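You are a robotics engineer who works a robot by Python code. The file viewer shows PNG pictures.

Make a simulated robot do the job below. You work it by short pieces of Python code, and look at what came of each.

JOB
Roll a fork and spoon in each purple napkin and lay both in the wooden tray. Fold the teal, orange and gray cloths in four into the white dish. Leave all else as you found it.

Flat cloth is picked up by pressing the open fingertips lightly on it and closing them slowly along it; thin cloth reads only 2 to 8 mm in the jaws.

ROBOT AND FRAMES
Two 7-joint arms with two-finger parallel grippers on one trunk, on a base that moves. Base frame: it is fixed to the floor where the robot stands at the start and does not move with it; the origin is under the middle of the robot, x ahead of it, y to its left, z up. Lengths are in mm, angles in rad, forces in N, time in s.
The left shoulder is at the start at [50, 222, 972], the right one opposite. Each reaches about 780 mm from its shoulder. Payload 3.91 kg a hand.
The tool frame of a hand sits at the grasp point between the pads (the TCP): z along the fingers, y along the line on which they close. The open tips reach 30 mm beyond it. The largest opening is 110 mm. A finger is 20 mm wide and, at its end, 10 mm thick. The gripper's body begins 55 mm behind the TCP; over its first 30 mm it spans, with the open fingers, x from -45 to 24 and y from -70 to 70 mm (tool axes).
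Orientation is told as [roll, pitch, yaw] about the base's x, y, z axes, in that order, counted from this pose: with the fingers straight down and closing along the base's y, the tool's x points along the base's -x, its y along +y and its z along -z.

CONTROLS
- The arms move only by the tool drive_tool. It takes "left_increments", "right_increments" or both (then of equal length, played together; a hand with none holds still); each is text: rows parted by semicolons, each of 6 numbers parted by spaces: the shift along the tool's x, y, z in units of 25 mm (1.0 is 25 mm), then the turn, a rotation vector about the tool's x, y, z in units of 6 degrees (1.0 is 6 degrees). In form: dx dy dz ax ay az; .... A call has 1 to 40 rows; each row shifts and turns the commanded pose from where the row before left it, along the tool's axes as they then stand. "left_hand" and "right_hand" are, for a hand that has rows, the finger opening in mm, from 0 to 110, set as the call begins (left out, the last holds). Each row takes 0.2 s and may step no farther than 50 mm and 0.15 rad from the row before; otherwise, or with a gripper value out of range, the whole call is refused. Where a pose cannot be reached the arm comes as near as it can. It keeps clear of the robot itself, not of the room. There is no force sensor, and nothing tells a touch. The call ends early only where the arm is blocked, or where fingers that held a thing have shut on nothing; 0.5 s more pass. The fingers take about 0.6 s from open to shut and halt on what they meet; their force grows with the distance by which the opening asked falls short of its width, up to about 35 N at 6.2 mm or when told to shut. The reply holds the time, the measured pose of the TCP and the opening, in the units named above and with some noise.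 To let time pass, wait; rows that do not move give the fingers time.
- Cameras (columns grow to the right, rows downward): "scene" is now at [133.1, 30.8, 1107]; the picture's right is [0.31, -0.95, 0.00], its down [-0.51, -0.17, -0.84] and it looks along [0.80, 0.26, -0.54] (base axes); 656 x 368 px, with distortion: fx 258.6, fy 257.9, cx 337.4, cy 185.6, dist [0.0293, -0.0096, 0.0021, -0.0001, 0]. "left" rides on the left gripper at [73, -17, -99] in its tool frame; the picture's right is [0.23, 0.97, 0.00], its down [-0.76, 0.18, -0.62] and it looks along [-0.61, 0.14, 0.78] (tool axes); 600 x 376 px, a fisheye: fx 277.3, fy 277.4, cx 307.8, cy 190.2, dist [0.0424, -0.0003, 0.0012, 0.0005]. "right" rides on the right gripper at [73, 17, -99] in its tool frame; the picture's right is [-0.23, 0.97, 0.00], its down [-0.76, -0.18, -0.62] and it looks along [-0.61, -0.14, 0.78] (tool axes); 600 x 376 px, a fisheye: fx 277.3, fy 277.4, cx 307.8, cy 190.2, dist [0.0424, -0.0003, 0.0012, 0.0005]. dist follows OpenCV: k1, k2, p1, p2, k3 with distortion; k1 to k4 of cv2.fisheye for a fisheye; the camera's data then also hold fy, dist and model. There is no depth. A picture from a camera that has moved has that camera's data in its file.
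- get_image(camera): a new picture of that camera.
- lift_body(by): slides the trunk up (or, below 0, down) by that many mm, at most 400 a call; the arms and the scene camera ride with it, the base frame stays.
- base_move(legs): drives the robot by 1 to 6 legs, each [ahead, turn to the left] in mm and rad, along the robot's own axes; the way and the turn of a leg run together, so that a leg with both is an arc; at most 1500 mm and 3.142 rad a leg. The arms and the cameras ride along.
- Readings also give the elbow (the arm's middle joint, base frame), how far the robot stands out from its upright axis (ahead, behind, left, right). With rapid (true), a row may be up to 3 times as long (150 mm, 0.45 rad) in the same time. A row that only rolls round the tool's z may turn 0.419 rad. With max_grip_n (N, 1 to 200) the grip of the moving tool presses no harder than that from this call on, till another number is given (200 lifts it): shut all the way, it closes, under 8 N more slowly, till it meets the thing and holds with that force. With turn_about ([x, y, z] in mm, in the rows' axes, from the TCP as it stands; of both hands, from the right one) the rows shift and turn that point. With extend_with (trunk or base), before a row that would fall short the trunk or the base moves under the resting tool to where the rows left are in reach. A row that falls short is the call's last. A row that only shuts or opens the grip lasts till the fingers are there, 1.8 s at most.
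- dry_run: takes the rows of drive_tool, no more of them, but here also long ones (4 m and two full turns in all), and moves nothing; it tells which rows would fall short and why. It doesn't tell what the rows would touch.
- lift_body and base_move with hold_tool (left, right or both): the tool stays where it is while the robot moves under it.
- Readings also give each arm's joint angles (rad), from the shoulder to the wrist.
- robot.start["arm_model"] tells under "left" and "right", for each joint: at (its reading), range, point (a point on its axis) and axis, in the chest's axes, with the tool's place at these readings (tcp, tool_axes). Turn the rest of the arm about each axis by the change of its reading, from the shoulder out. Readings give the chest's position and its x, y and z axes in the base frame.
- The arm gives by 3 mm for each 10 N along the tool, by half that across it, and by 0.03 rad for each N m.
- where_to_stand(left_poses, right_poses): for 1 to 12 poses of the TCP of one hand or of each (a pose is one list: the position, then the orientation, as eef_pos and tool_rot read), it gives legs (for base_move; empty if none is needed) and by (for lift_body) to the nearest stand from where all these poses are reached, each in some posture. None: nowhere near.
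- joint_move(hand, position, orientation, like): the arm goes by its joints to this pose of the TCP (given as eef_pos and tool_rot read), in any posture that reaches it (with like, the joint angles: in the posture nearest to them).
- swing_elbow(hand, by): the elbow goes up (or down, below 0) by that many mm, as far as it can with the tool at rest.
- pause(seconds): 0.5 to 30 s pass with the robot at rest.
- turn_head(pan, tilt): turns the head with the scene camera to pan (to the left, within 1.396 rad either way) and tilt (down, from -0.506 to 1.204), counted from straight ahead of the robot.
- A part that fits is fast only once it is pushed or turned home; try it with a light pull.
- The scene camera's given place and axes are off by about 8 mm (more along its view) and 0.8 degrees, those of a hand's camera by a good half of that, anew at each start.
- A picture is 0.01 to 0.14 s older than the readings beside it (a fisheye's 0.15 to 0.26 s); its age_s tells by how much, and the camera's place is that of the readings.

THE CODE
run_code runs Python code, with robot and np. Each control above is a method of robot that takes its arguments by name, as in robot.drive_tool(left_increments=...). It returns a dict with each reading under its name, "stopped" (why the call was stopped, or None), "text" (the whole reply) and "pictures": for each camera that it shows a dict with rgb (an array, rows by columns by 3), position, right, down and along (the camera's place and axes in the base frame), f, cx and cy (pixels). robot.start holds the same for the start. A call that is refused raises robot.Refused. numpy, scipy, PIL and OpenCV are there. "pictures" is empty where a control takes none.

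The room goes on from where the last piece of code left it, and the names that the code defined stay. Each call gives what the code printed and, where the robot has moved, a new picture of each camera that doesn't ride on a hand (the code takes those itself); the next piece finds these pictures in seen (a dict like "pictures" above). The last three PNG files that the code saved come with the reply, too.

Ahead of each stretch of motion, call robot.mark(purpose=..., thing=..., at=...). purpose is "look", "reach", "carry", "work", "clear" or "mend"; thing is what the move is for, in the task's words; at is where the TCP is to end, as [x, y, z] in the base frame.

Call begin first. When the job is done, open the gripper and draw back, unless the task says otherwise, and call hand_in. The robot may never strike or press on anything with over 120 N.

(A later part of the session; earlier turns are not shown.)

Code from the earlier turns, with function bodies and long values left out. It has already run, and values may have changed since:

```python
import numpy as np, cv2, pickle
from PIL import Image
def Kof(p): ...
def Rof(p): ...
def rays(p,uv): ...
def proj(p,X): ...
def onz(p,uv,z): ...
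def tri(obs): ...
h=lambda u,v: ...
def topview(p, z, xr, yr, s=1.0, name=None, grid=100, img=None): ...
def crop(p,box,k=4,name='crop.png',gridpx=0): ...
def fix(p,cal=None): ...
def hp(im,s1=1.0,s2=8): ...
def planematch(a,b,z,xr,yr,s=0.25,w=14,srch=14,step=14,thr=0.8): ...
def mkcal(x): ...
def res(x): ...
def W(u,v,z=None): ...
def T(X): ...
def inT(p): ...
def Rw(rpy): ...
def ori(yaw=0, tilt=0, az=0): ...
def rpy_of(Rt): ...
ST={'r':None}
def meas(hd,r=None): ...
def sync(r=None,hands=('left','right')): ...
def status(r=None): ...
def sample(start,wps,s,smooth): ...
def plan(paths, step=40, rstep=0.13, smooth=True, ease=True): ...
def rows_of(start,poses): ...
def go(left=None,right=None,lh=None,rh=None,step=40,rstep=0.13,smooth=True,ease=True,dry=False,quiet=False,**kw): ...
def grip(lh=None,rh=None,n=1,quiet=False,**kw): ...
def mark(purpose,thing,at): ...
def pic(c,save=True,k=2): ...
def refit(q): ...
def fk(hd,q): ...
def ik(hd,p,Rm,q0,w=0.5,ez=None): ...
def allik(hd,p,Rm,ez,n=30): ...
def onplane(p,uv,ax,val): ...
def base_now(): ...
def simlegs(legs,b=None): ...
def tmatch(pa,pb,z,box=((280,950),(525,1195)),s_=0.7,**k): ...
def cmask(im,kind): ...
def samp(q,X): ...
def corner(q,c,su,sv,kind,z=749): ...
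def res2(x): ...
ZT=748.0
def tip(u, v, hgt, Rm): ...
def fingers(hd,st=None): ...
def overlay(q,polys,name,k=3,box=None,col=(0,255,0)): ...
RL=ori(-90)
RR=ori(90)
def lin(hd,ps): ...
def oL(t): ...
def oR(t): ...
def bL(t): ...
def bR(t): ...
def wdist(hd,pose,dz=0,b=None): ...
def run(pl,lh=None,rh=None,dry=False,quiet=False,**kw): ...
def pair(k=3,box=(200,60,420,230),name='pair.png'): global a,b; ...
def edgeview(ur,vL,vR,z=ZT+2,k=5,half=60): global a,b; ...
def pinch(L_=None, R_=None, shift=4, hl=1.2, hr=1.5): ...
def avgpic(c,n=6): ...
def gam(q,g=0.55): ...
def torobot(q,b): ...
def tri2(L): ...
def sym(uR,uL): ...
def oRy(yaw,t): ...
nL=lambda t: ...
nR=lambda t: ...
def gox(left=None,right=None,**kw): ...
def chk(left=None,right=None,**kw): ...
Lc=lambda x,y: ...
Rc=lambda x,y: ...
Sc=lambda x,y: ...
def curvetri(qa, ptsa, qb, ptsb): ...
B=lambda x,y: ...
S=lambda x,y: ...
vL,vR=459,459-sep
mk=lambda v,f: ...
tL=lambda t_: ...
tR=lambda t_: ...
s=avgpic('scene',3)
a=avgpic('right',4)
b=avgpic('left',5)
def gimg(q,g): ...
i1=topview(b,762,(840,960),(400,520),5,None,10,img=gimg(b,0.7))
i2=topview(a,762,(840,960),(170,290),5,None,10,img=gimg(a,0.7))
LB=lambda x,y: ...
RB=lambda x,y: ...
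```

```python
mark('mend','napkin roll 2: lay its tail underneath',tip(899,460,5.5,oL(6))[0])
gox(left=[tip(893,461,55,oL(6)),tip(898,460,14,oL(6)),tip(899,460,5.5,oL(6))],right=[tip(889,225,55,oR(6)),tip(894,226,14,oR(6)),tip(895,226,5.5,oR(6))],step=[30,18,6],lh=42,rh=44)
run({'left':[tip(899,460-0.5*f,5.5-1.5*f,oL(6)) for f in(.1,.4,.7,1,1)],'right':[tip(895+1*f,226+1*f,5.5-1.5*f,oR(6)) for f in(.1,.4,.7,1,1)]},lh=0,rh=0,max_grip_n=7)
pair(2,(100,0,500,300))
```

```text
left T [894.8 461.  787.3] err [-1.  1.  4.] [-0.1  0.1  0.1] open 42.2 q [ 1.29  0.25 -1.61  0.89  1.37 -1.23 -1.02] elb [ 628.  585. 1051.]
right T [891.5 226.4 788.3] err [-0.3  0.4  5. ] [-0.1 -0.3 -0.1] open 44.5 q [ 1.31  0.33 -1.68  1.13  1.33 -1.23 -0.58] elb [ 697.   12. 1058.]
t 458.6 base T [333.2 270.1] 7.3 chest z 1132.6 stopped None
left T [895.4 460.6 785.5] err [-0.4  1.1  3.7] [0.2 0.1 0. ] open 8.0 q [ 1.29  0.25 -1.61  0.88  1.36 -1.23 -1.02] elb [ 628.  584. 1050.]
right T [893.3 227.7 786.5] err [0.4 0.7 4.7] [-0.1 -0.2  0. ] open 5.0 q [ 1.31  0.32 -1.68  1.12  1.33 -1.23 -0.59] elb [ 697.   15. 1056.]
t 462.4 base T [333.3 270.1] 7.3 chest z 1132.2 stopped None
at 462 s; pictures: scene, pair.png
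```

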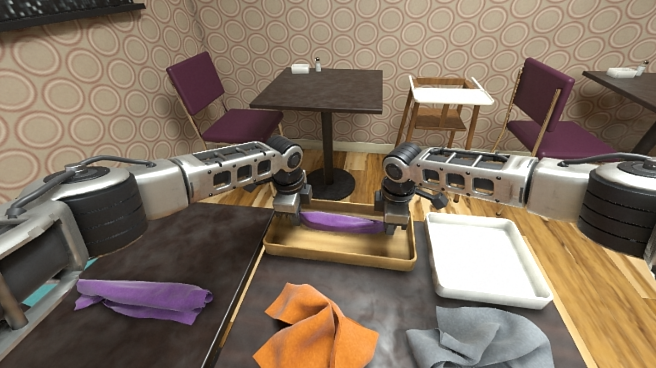

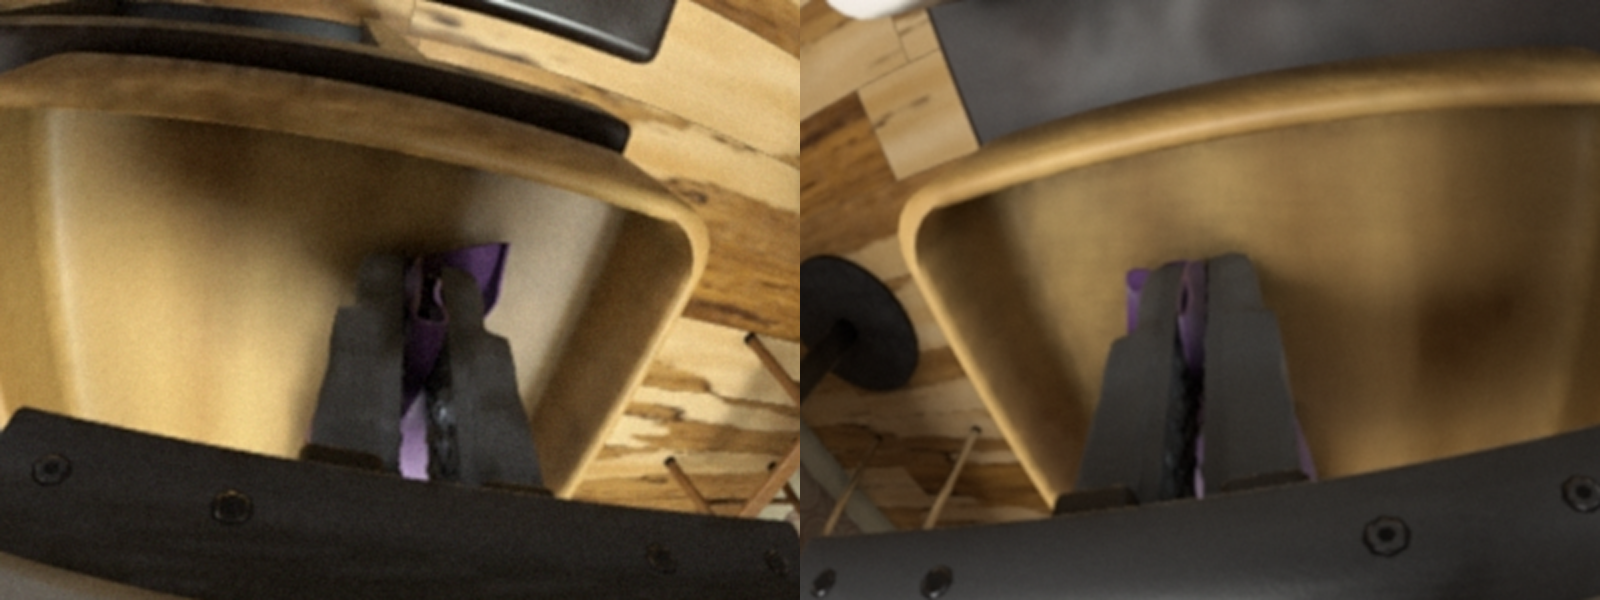

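```python
gox(left=[tip(899,459.5,14,oL(6)),tip(885,459.5,45,oL(4)),tip(850,459.5,72,oL(0))],right=[tip(896,227,14,oR(6)),tip(883,227,45,oR(4)),tip(850,227,72,oR(0))],step=[6,16,22],lh=0,rh=0,max_grip_n=20)
s=avgpic('scene',3)
crop(s,(240,180,450,290),6,'c.png')
pair(2,(100,0,500,300))
```

```text
left T [849.9 460.  850.7] err [-0.1  0.5  0.7] [ 0.1 -0.  -0.1] open 4.8 q [ 1.38  0.4  -1.56  1.21  1.43 -1.45 -0.88] elb [ 617.  627. 1079.]
right T [850.1 227.4 850.7] err [0.1 0.4 0.7] [-0.1 -0.   0.1] open 3.7 q [ 1.41  0.42 -1.64  1.36  1.45 -1.42 -0.49] elb [ 698.  -13. 1087.]
t 464.3 base T [333.3 270.1] 7.3 chest z 1132.4 stopped None
at 465 s; pictures: scene, c.png, pair.png
```

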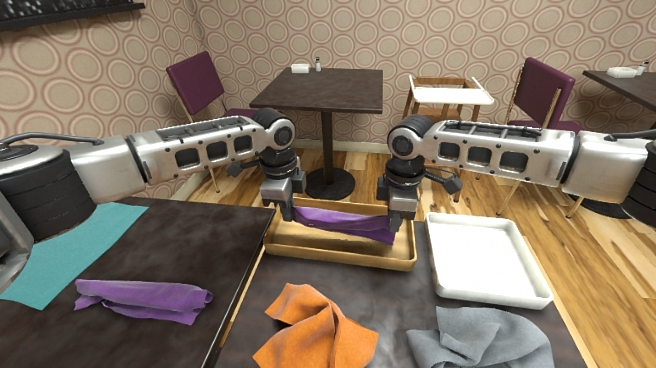

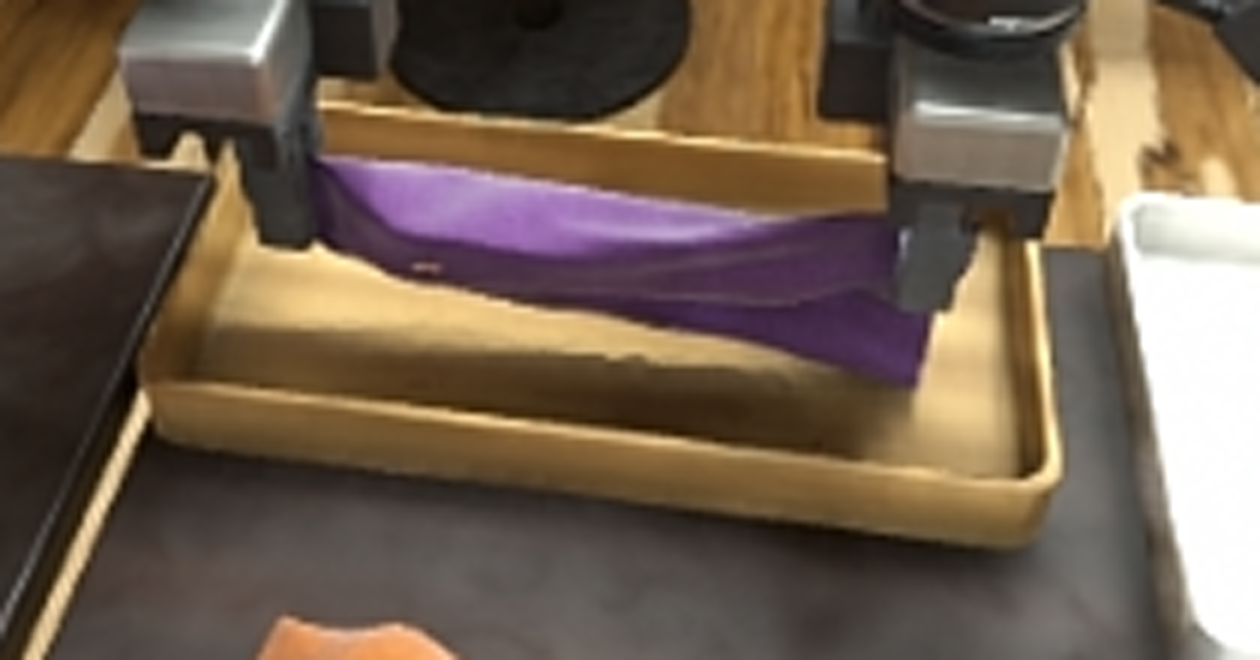

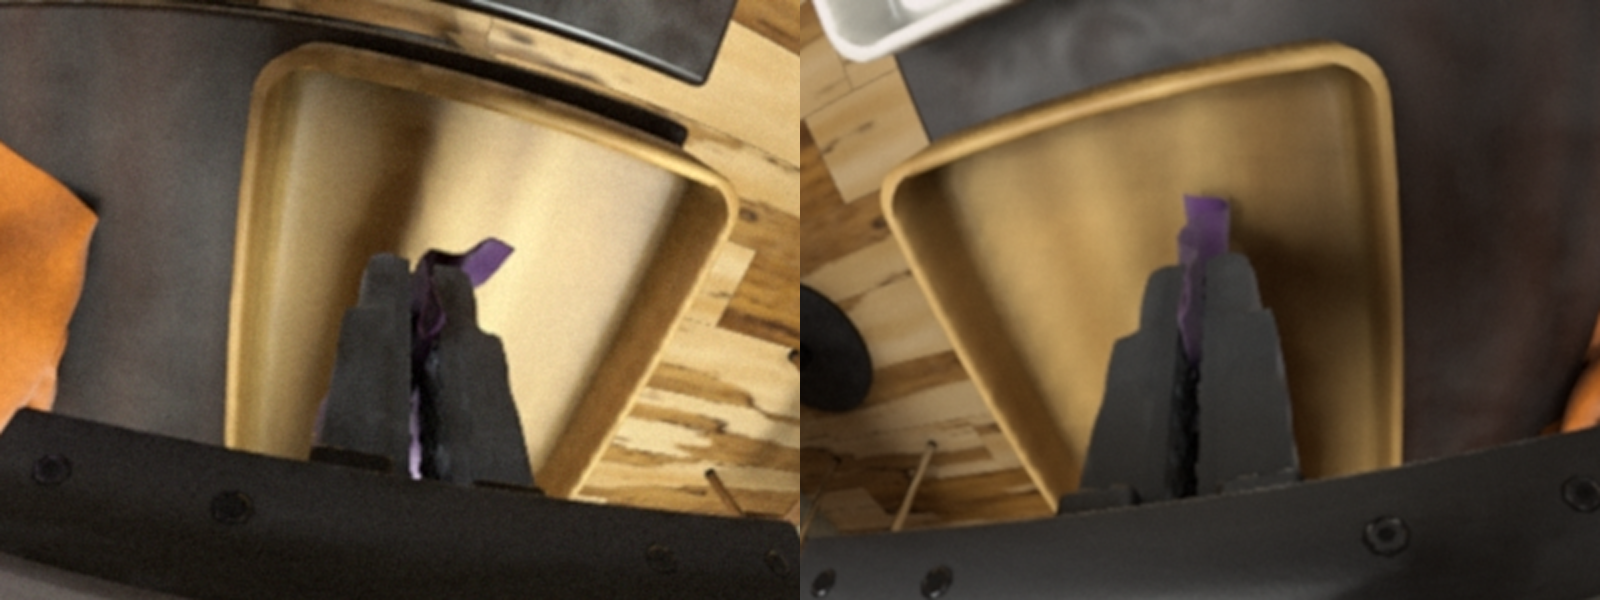

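```python
rows=[]
for z in (788,):
    rows.append(np.hstack([topview(b,z,(760,980),(400,540),2.6,None,20),topview(s,z,(760,980),(150,540),2.6,None,20)[:, :],topview(a,z,(760,980),(150,290),2.6,None,20)]))
Image.fromarray(np.vstack(rows)).save('e.png')
print(tri([(s,(240+916/6,180+385/6)),(a,(100+(1228-800)/2,198/2))]))
```

```text
(array([842.7, 220.4, 771.9]), [1.0, 1.0])
at 465 s; pictures: e.png
```

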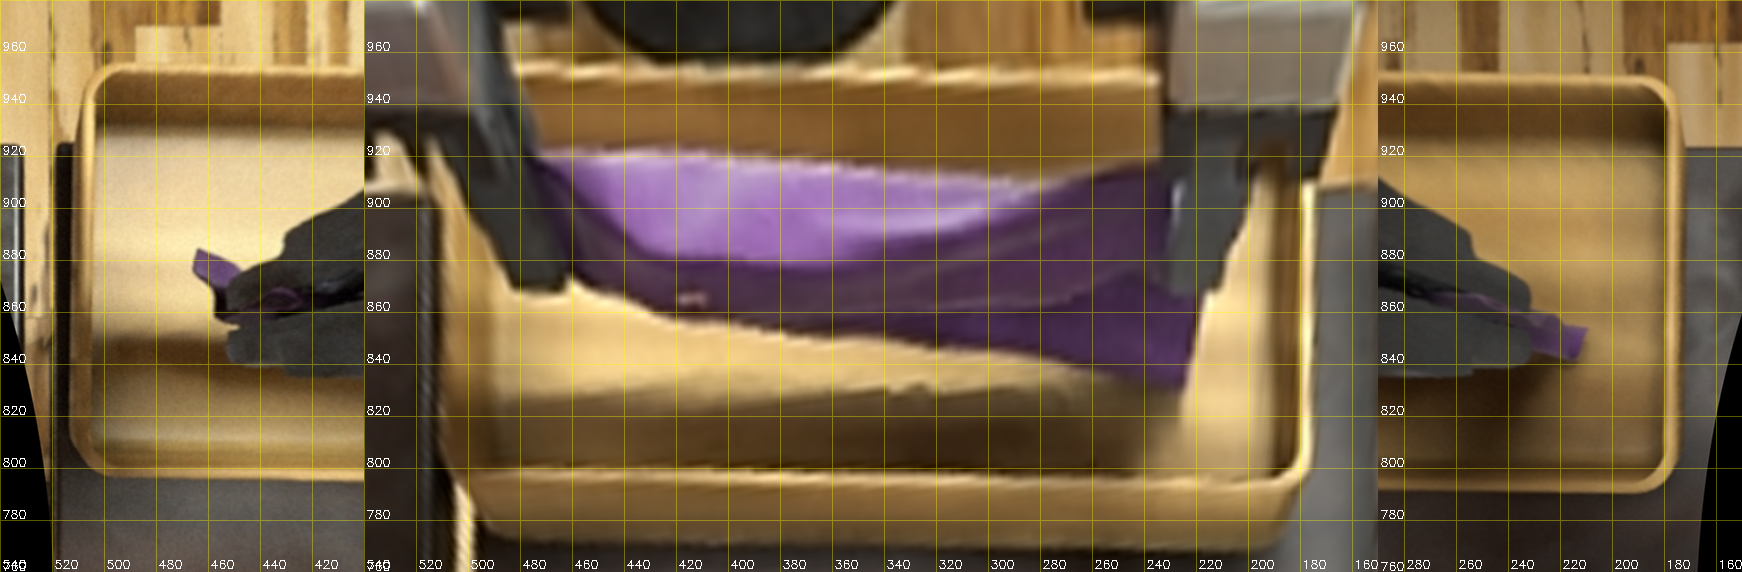

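```python
vL,vR=459.5,227
P=[(848,58,-3),(868,43,-3),(892,27,0),(910,18,5),(914,12.5,8)]
gox(left=[tip(u+2,vL,h,tL(t_)) for u,h,t_ in P],right=[tip(u-2,vR,h,tR(t_)) for u,h,t_ in P],step=[14,12,12,10,5])
pair(2,(100,0,500,300),'p0.png')
mark('clear','napkin roll 2',tip(860,470,110,oL(8))[0])
run({'left':[tip(915.5,vL,h,oL(8)) for h in(12.5,13,14)],'right':[tip(911.5,vR,h,oR(8)) for h in(12.5,13,14)]},lh=24,rh=24,quiet=True)
gox(left=[tip(910,vL+6,58,oL(8)),tip(850,vL+15,115,oL(4))],right=[tip(906,vR-6,58,oR(8)),tip(850,vR-5,115,oR(4))],step=[18,35])
s=avgpic('scene',3); a=avgpic('right',4); b=avgpic('left',5)
crop(s,(255,190,425,280),8,'c.png')
Image.fromarray(np.hstack([cv2.resize(gimg(b,0.65)[60:240,270:430],None,fx=5,fy=5,interpolation=cv2.INTER_CUBIC),cv2.resize(gimg(a,0.65)[60:240,190:350],None,fx=5,fy=5,interpolation=cv2.INTER_CUBIC)])).save('pair.png')
```

```text
left T [911.7 460.  791.4] err [-0.2  0.5  1.2] [ 0.1 -0.  -0.1] open 4.6 q [ 1.31  0.22 -1.62  0.82  1.38 -1.2  -1.05] elb [ 632.  575. 1054.]
right T [908.  226.9 790.9] err [ 0.2 -0.1  0.7] [ 0.3 -0.1  0.1] open 3.7 q [ 1.31  0.32 -1.66  1.08  1.31 -1.22 -0.62] elb [ 697.   17. 1057.]
t 467.0 base T [333.3 270.1] 7.3 chest z 1132.0 stopped None
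left T [848.  475.  893.6] err [0.1 0.5 0.7] [ 0.2 -0.1 -0.1] open 23.8 q [ 1.45  0.49 -1.55  1.35  1.43 -1.46 -0.84] elb [ 607.  651. 1101.]
right T [847.8 222.6 894.1] err [-0.1  0.6  1.2] [-0.1 -0.1  0.1] open 23.7 q [ 1.48  0.48 -1.6   1.49  1.43 -1.46 -0.43] elb [ 696.  -30. 1107.]
t 469.8 base T [333.3 270.1] 7.3 chest z 1132.8 stopped None
at 470 s; pictures: scene, p0.png, c.png, pair.png
```

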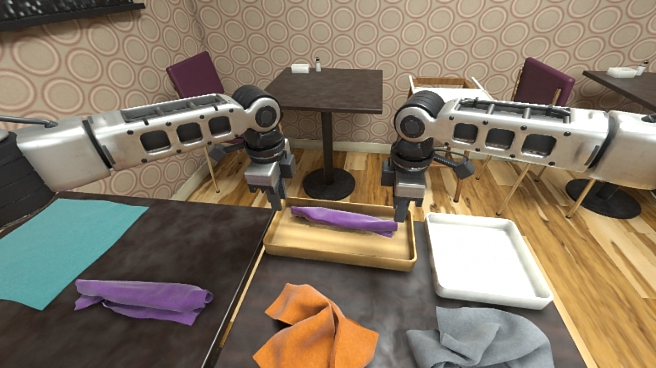

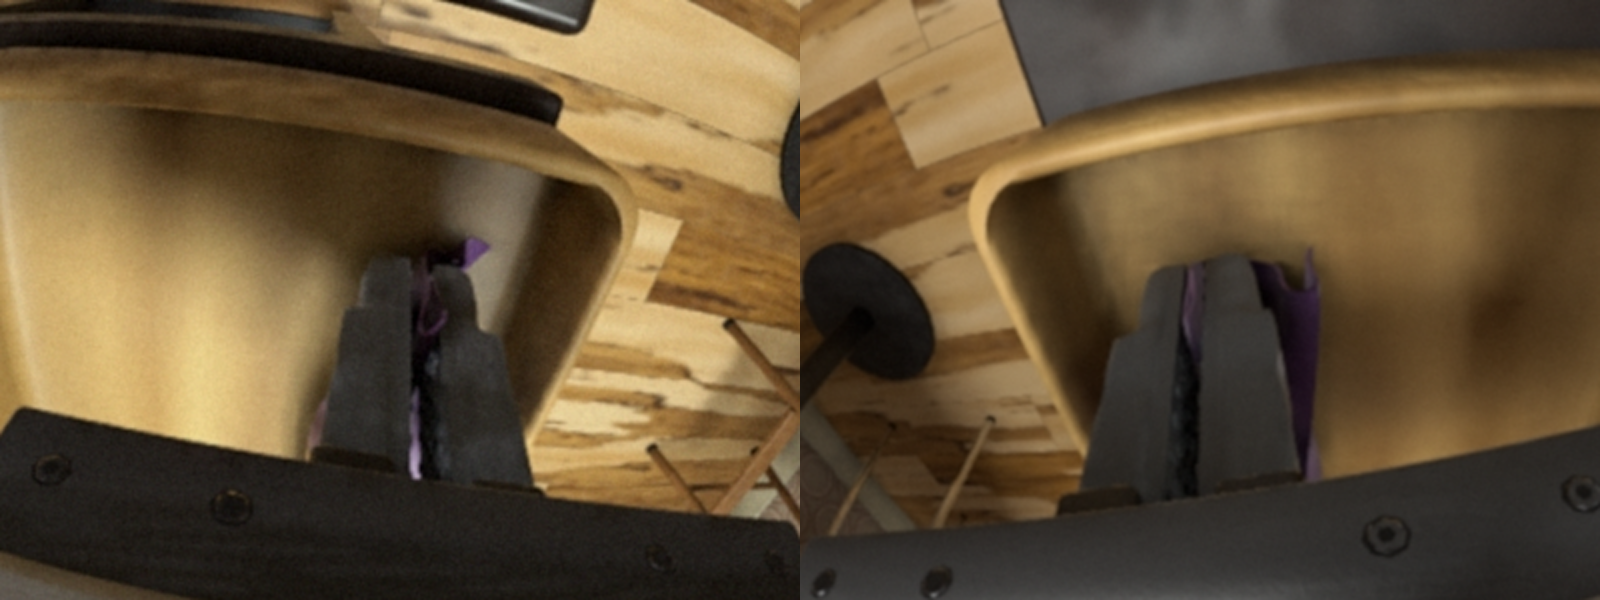

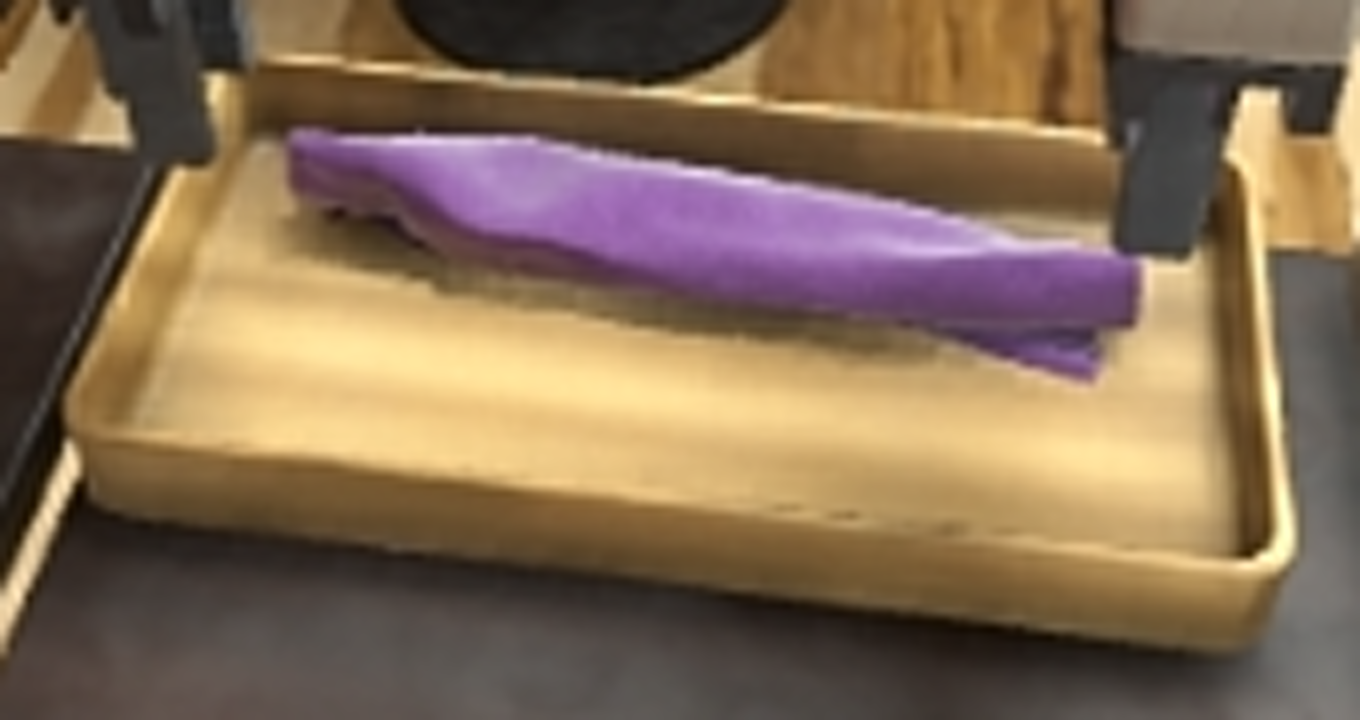

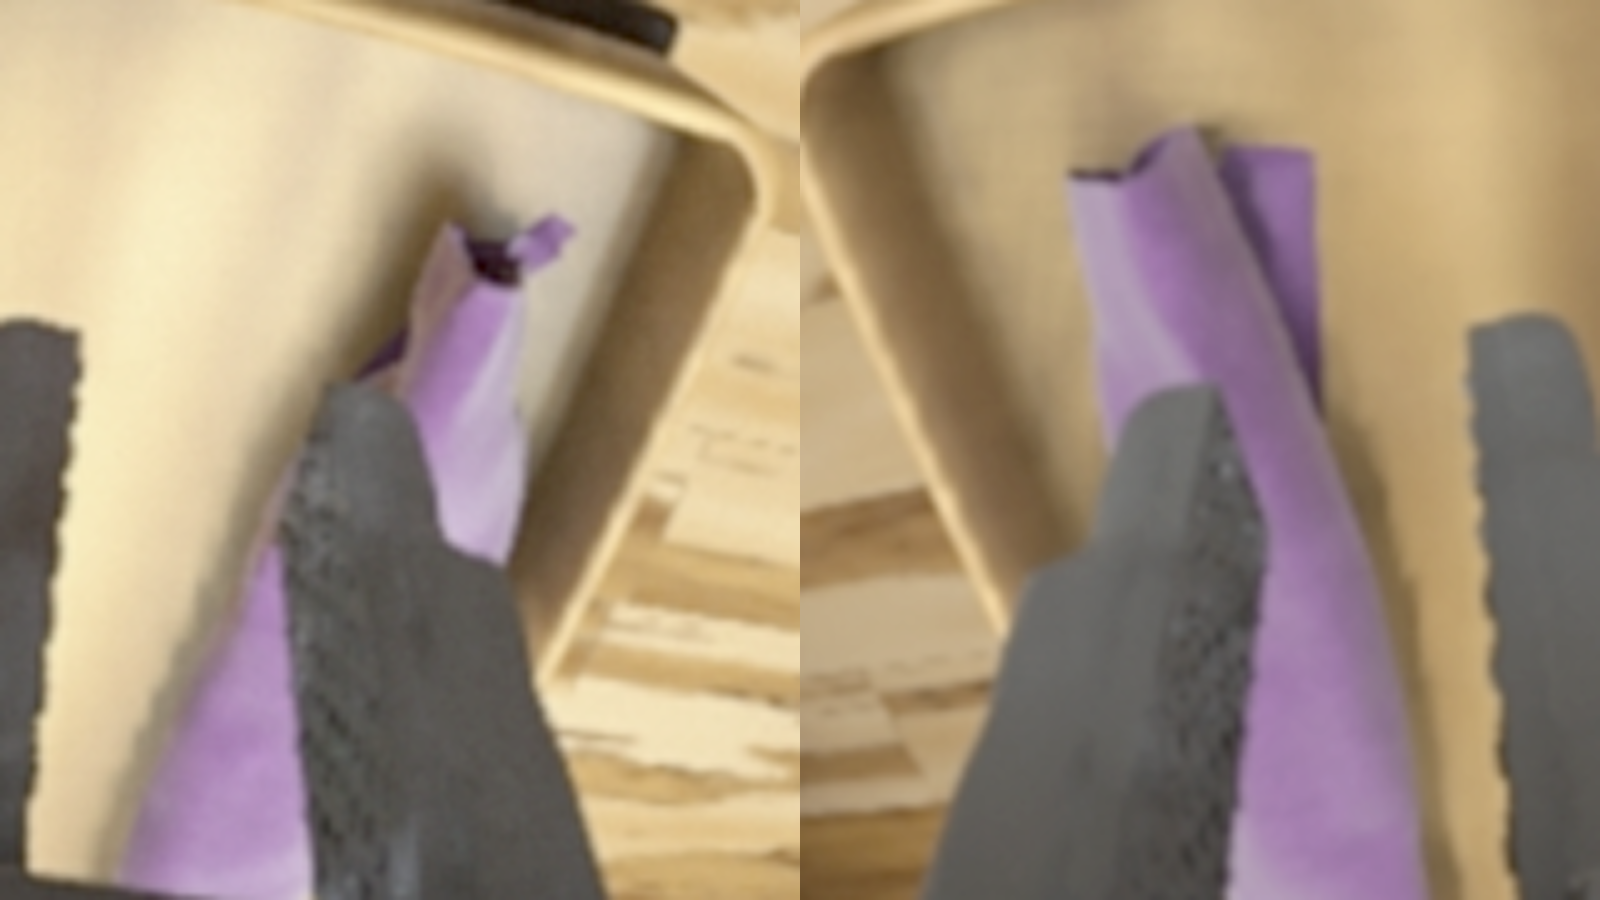

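```python
mark('reach','napkin roll 1: both ends',tip(660,824,1,RL)[0])
r=robot.base_move(legs=[[0,np.radians(28)-base_now()[2]]]); sync(r); status()
gox(left=[tip(690,760,100,ori(-80)),tip(660,824,55,RL)],right=[tip(740,520,100,ori(100)),tip(662,590,55,RR)],step=[40,35],lh=74,rh=84)
s=avgpic('scene',2)
pair(2,(100,0,500,300))
i1=topview(b,ZT+5,(600,720),(760,880),5,None,10); i2=topview(a,ZT+5,(600,720),(540,660),5,None,10)
Image.fromarray(np.hstack([i1,i2])).save('e.png')
```

```text
left T [741.3 643.5 893.1] err [0. 0. 0.] [0. 0. 0.] open 23.8 q [ 1.45  0.49 -1.55  1.35  1.43 -1.46 -0.83] elb [ 454.  724. 1101.]
right T [831.8 407.5 893.3] err [0. 0. 0.] [0. 0. 0.] open 23.7 q [ 1.48  0.48 -1.6   1.48  1.43 -1.47 -0.43] elb [ 779.  119. 1107.]
t 471.4 base T [332. 269.] 27.8 chest z 1132.9 stopped None
left T [659.9 824.6 831.9] err [-0.1  0.6 -1.1] [ 0.2 -0.1 -0. ] open 74.6 q [ 1.35  0.75 -1.56  1.08  1.49 -1.36 -1.72] elb [ 385.  761. 1082.]
right T [661.6 590.4 833.1] err [-0.4  0.4  0.1] [ 0.  -0.2  0.1] open 83.5 q [ 1.33 -0.24 -1.63  0.97  1.38 -1.44  0.15] elb [ 683.  306. 1065.]
t 473.6 base T [332. 269.] 27.8 chest z 1133.0 stopped None
at 474 s; pictures: scene, pair.png, e.png
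```

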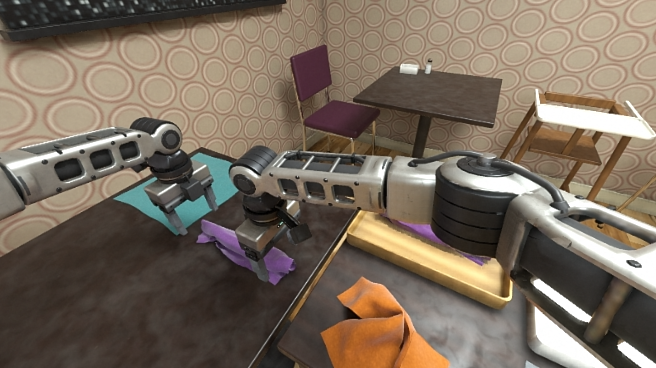

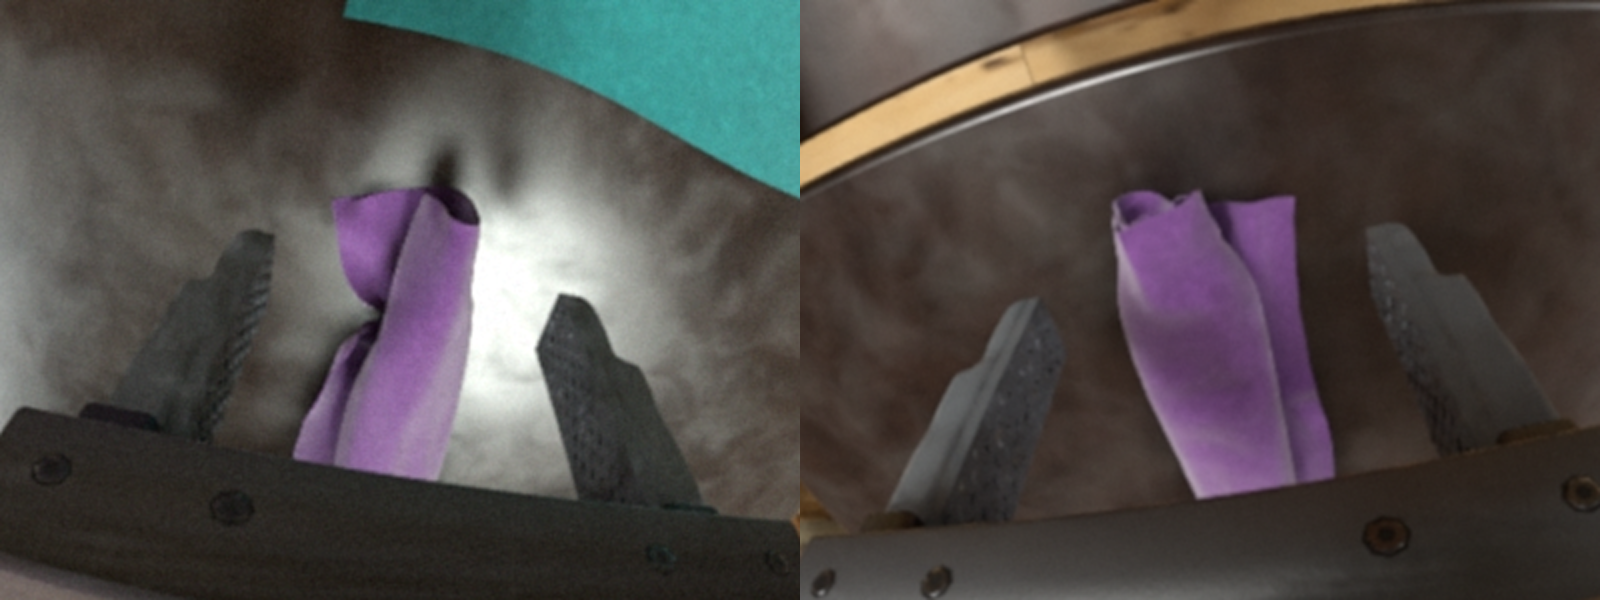

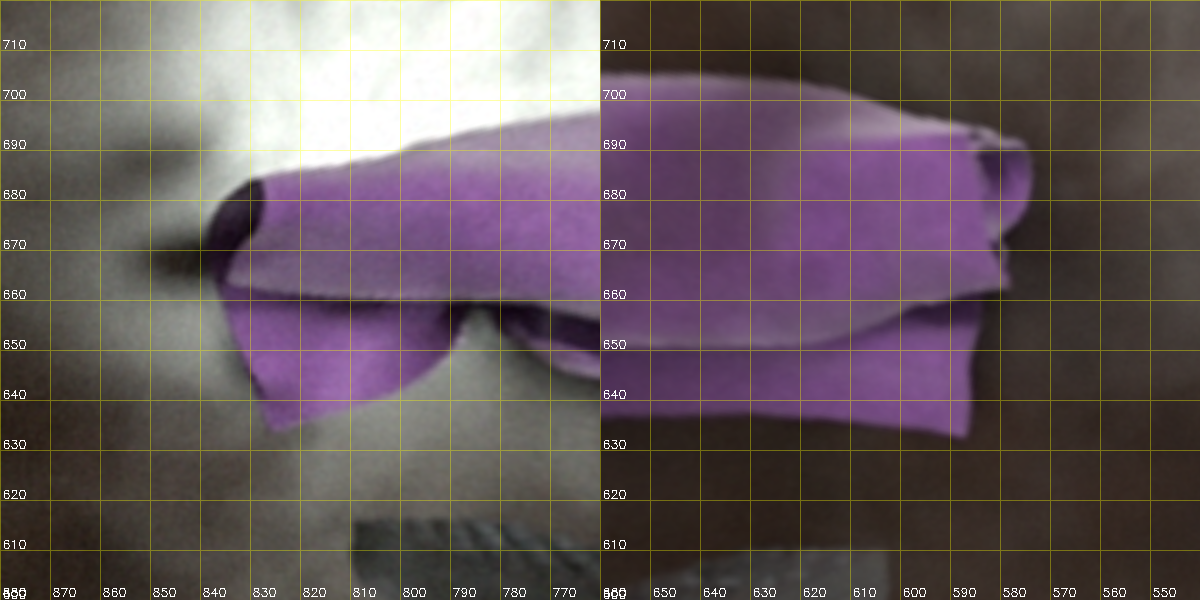

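```python
gox(left=[tip(660,823.5,10,RL),tip(660,823.5,1.3,RL)],right=[tip(664,591,10,RR),tip(664,591,1.3,RR)],step=[20,7],lh=66,rh=76,quiet=True)
F=(.1,.25,.4,.55,.7,.85,1,1)
run({'left':[tip(660+12*f,823.5-0.5*f,1.3,RL) for f in F],'right':[tip(664+13*f,591+0.5*f,1.3,RR) for f in F]},lh=0,rh=0,max_grip_n=7)
s=avgpic('scene',2)
crop(s,(160,190,320,300),7,'c.png')
pair(2,(100,0,500,300))
```

```text
left T [672.2 823.3 779.4] err [0.2 0.3 0.1] [-0.1  0.1 -0. ] open 35.5 q [ 1.25  0.63 -1.55  0.88  1.48 -1.28 -1.8 ] elb [ 409.  742. 1054.]
right T [676.4 591.8 780.1] err [-0.6  0.3  0.8] [-0.1 -0.   0.1] open 45.6 q [ 1.23 -0.29 -1.66  0.78  1.33 -1.35  0.03] elb [ 666.  311. 1038.]
t 476.8 base T [332.1 269.1] 27.8 chest z 1133.0 stopped None
at 477 s; pictures: scene, c.png, pair.png
```

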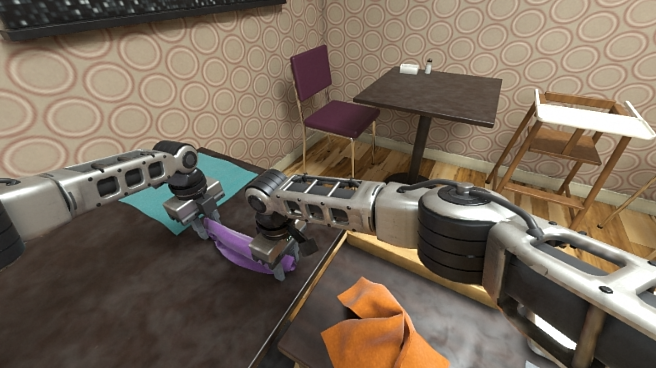

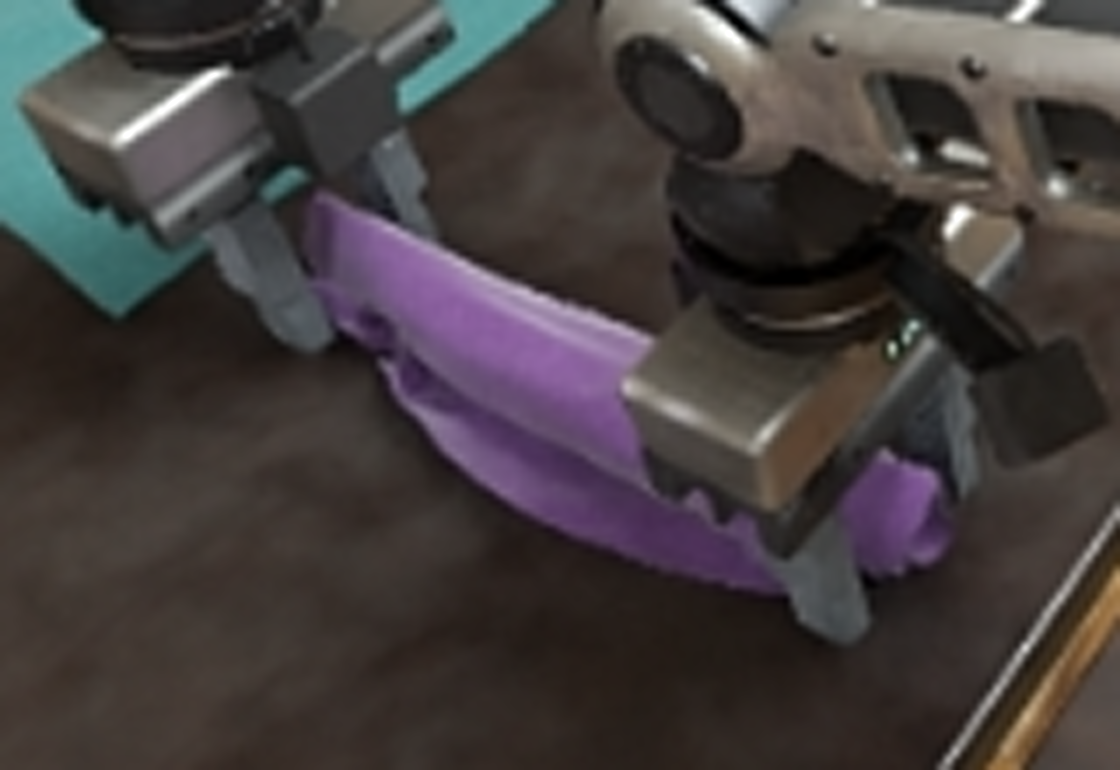

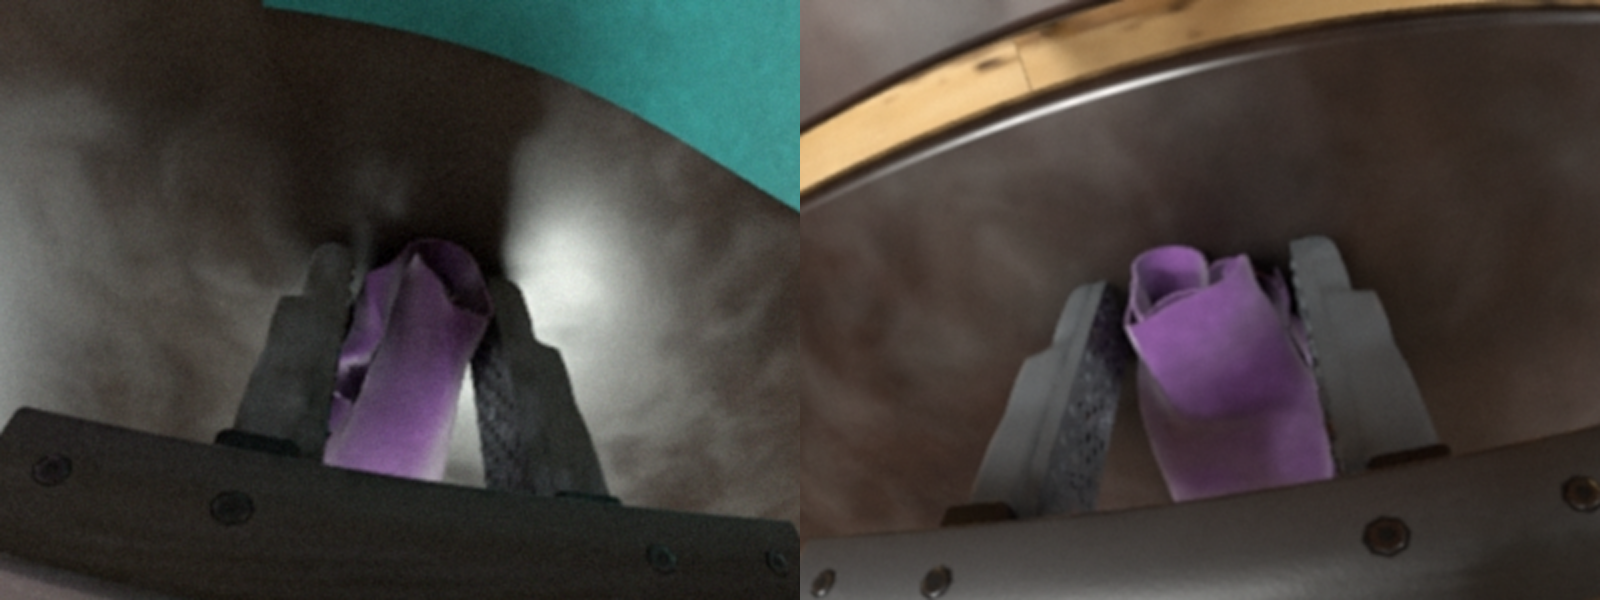

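```python
grip(lh=0,rh=0,n=4,max_grip_n=7)
s=avgpic('scene',2)
crop(s,(160,190,320,300),7,'c.png')
pair(2,(100,0,500,300))
```

```text
left T [672.2 823.2 779.4] err [0.2 0.2 0.1] [-0.1  0.1 -0. ] open 8.6 q [ 1.25  0.63 -1.55  0.88  1.48 -1.28 -1.8 ] elb [ 409.  742. 1054.]
right T [676.4 591.6 780. ] err [-0.6  0.1  0.7] [0.  0.  0.1] open 18.9 q [ 1.23 -0.29 -1.66  0.78  1.33 -1.35  0.03] elb [ 666.  311. 1038.]
t 478.6 base T [332. 269.] 27.8 chest z 1133.0 stopped None
at 479 s; pictures: scene, c.png, pair.png
```

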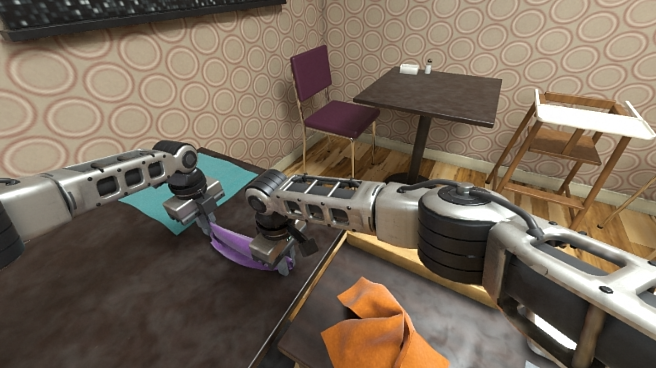

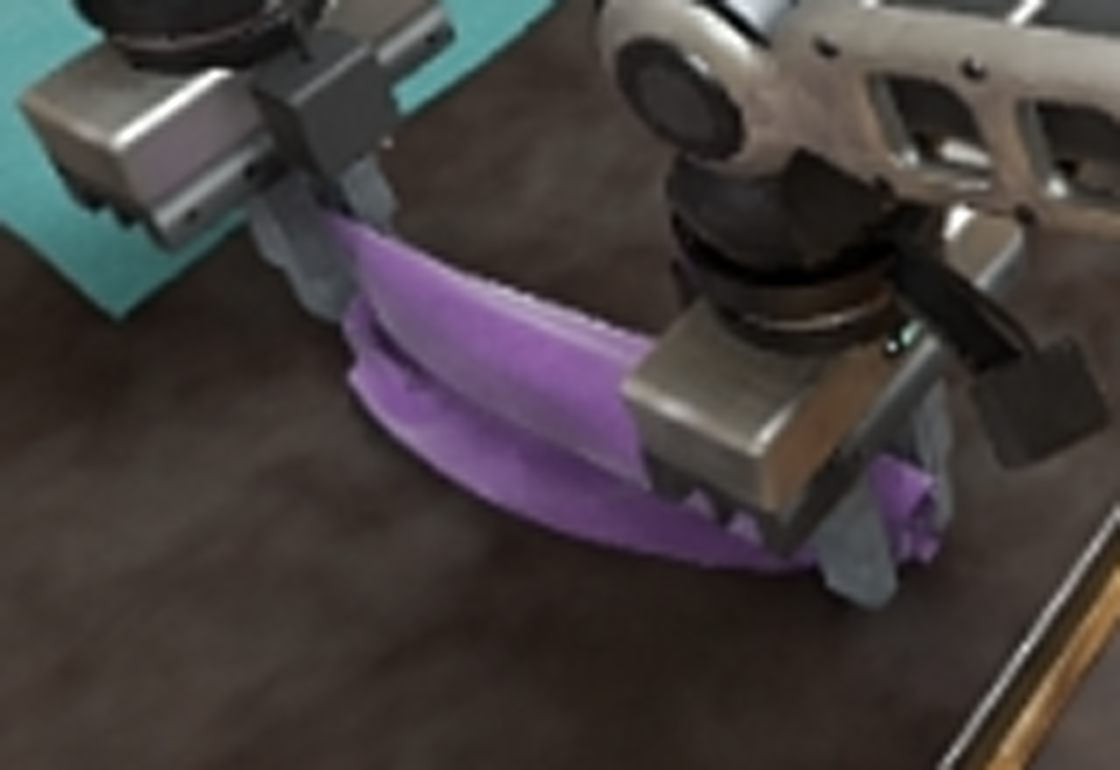

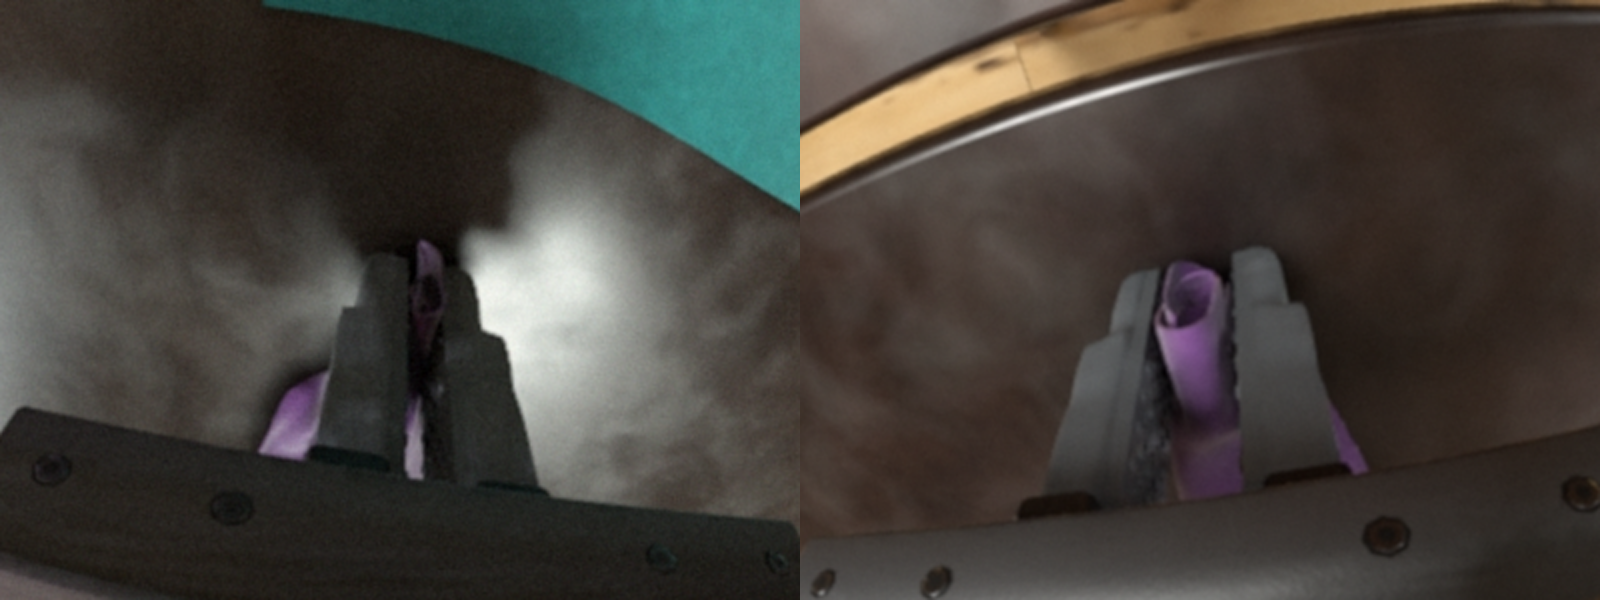

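```python
grip(lh=0,rh=0,n=2,max_grip_n=20)
assert 2<ST['r']['left_opening']<9 and 2<ST['r']['right_opening']<9
mark('carry','napkin roll 1',tip(838,459,12,RL)[0])
gox(left=[tip(672,822.5,10,RL),tip(672,820,45,RL),tip(690,770,110,ori(-82))],right=[tip(677,592,10,RR),tip(677,589.5,45,RR),tip(727,542.4,110,ori(98))],step=[5,16,32])
s=avgpic('scene',2)
crop(s,(170,160,330,290),7,'c.png')
pair(2,(100,0,500,300))
```

```text
left T [672.3 823.  780.6] err [ 0.3 -0.   1.3] [-0.1 -0.   0.1] open 5.1 q [ 1.25  0.64 -1.55  0.89  1.48 -1.28 -1.8 ] elb [ 408.  742. 1055.]
right T [676.7 591.7 780.1] err [-0.3  0.2  0.8] [0.  0.  0.1] open 4.5 q [ 1.23 -0.29 -1.66  0.78  1.33 -1.35  0.03] elb [ 666.  311. 1038.]
t 479.7 base T [332. 269.] 27.8 chest z 1133.0 stopped None
left T [690.3 770.1 887.9] err [ 0.3  0.1 -0.1] [-0.   0.2  0. ] open 4.8 q [ 1.44  0.69 -1.54  1.2   1.5  -1.49 -1.41] elb [ 403.  755. 1103.]
right T [727.5 542.2 888.9] err [ 0.5 -0.2  0.9] [0.2 0.3 0.1] open 4.5 q [ 1.44 -0.   -1.56  1.16  1.45 -1.53 -0.06] elb [ 733.  253. 1093.]
t 481.7 base T [332. 269.] 27.8 chest z 1132.7 stopped None
at 482 s; pictures: scene, c.png, pair.png
```

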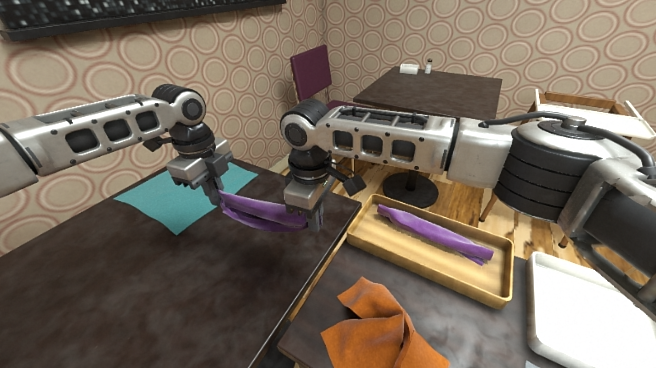

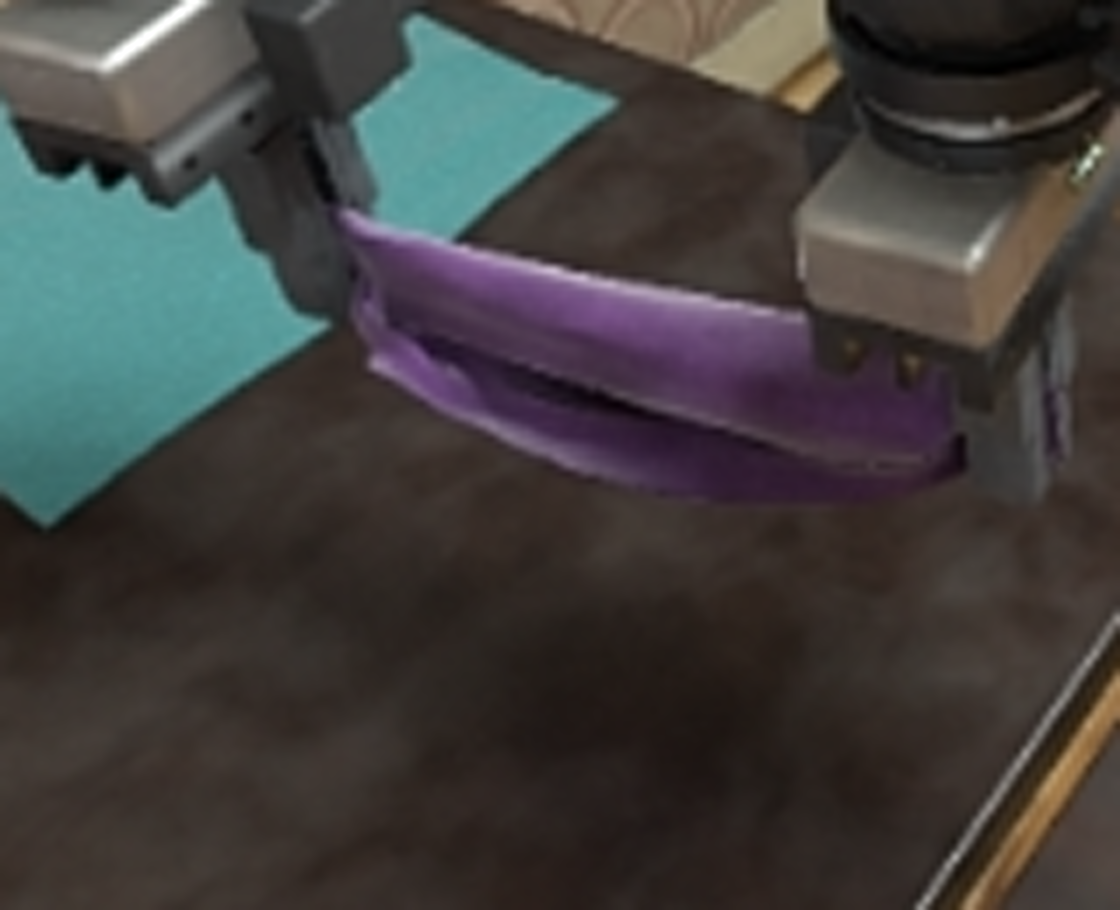

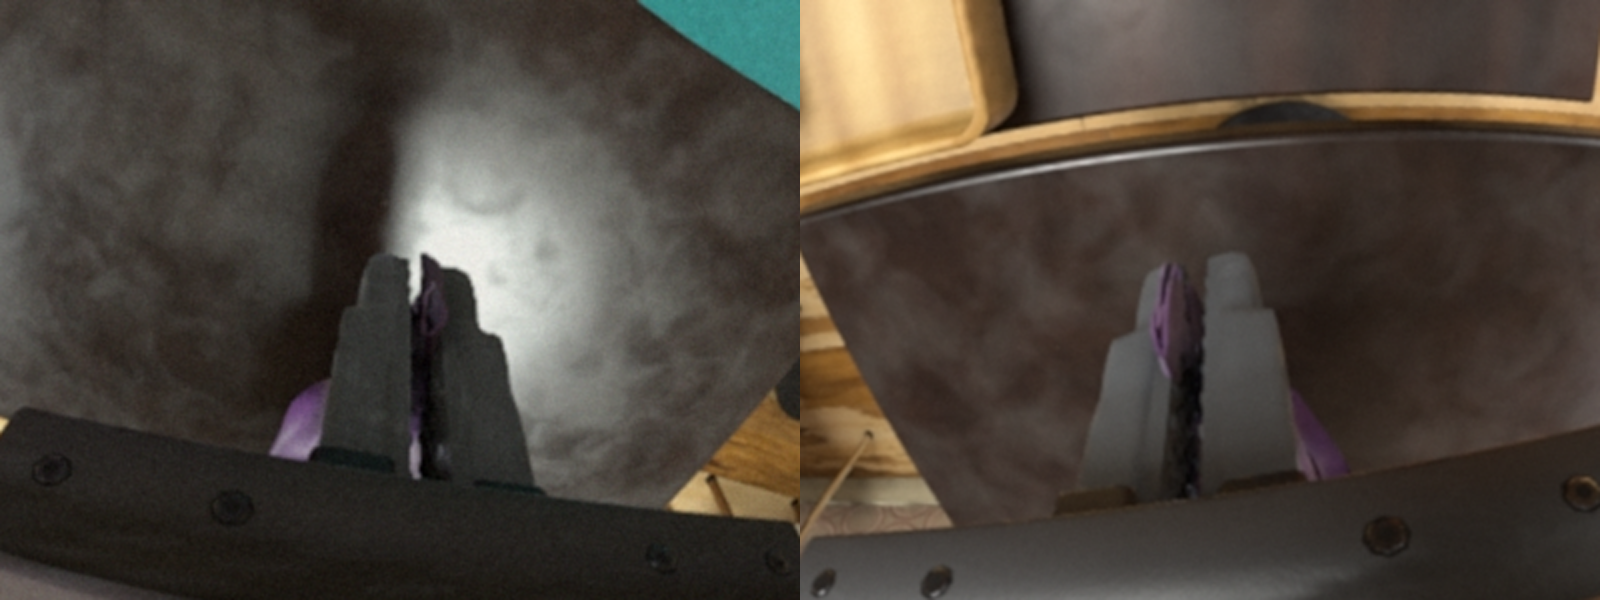

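```python
pl,pr=[meas(h)[0]+30*meas(h)[1][:,2] for h in('left','right')]; sep=np.linalg.norm(pl-pr); print(sep)
vL,vR=458,458-230.4
Ry=lambda t_,base: ori(base-1.3,t_,0)
gox(left=[tip(770,620,115,ori(-84,3,0)),tip(826,475,98,Ry(3,-90)),tip(828,vL,68,Ry(3,-90))],right=[tip(794,390.9,115,ori(96,3,0)),tip(821,475-230.4,98,Ry(2,90)),tip(823,vR,68,Ry(2,90))],step=[40,36,18])
s=avgpic('scene',2)
crop(s,(330,170,540,320),6,'c.png')
pair(2,(100,0,500,300))
i1=topview(b,788,(770,970),(380,540),3,None,10); i2=topview(a,788,(770,970),(150,310),3,None,10)
Image.fromarray(np.hstack([i1,i2])).save('e.png')
```

```text
230.80955285024442
left T [826.4 458.  845.3] err [-0.  -0.  -0.7] [0.  0.1 0.3] open 5.0 q [ 1.37 -0.13 -1.59  0.82  1.4  -1.4  -1.11] elb [ 554.  570. 1075.]
right T [822.1 228.4 846.2] err [0.2 0.8 0.2] [-0.  -0.   0.3] open 4.5 q [ 1.36  1.04 -1.64  1.91  1.35 -1.37 -0.16] elb [ 743.  -45. 1096.]
t 484.5 base T [332. 269.] 27.8 chest z 1132.7 stopped None
at 485 s; pictures: scene, c.png, pair.png, e.png
```

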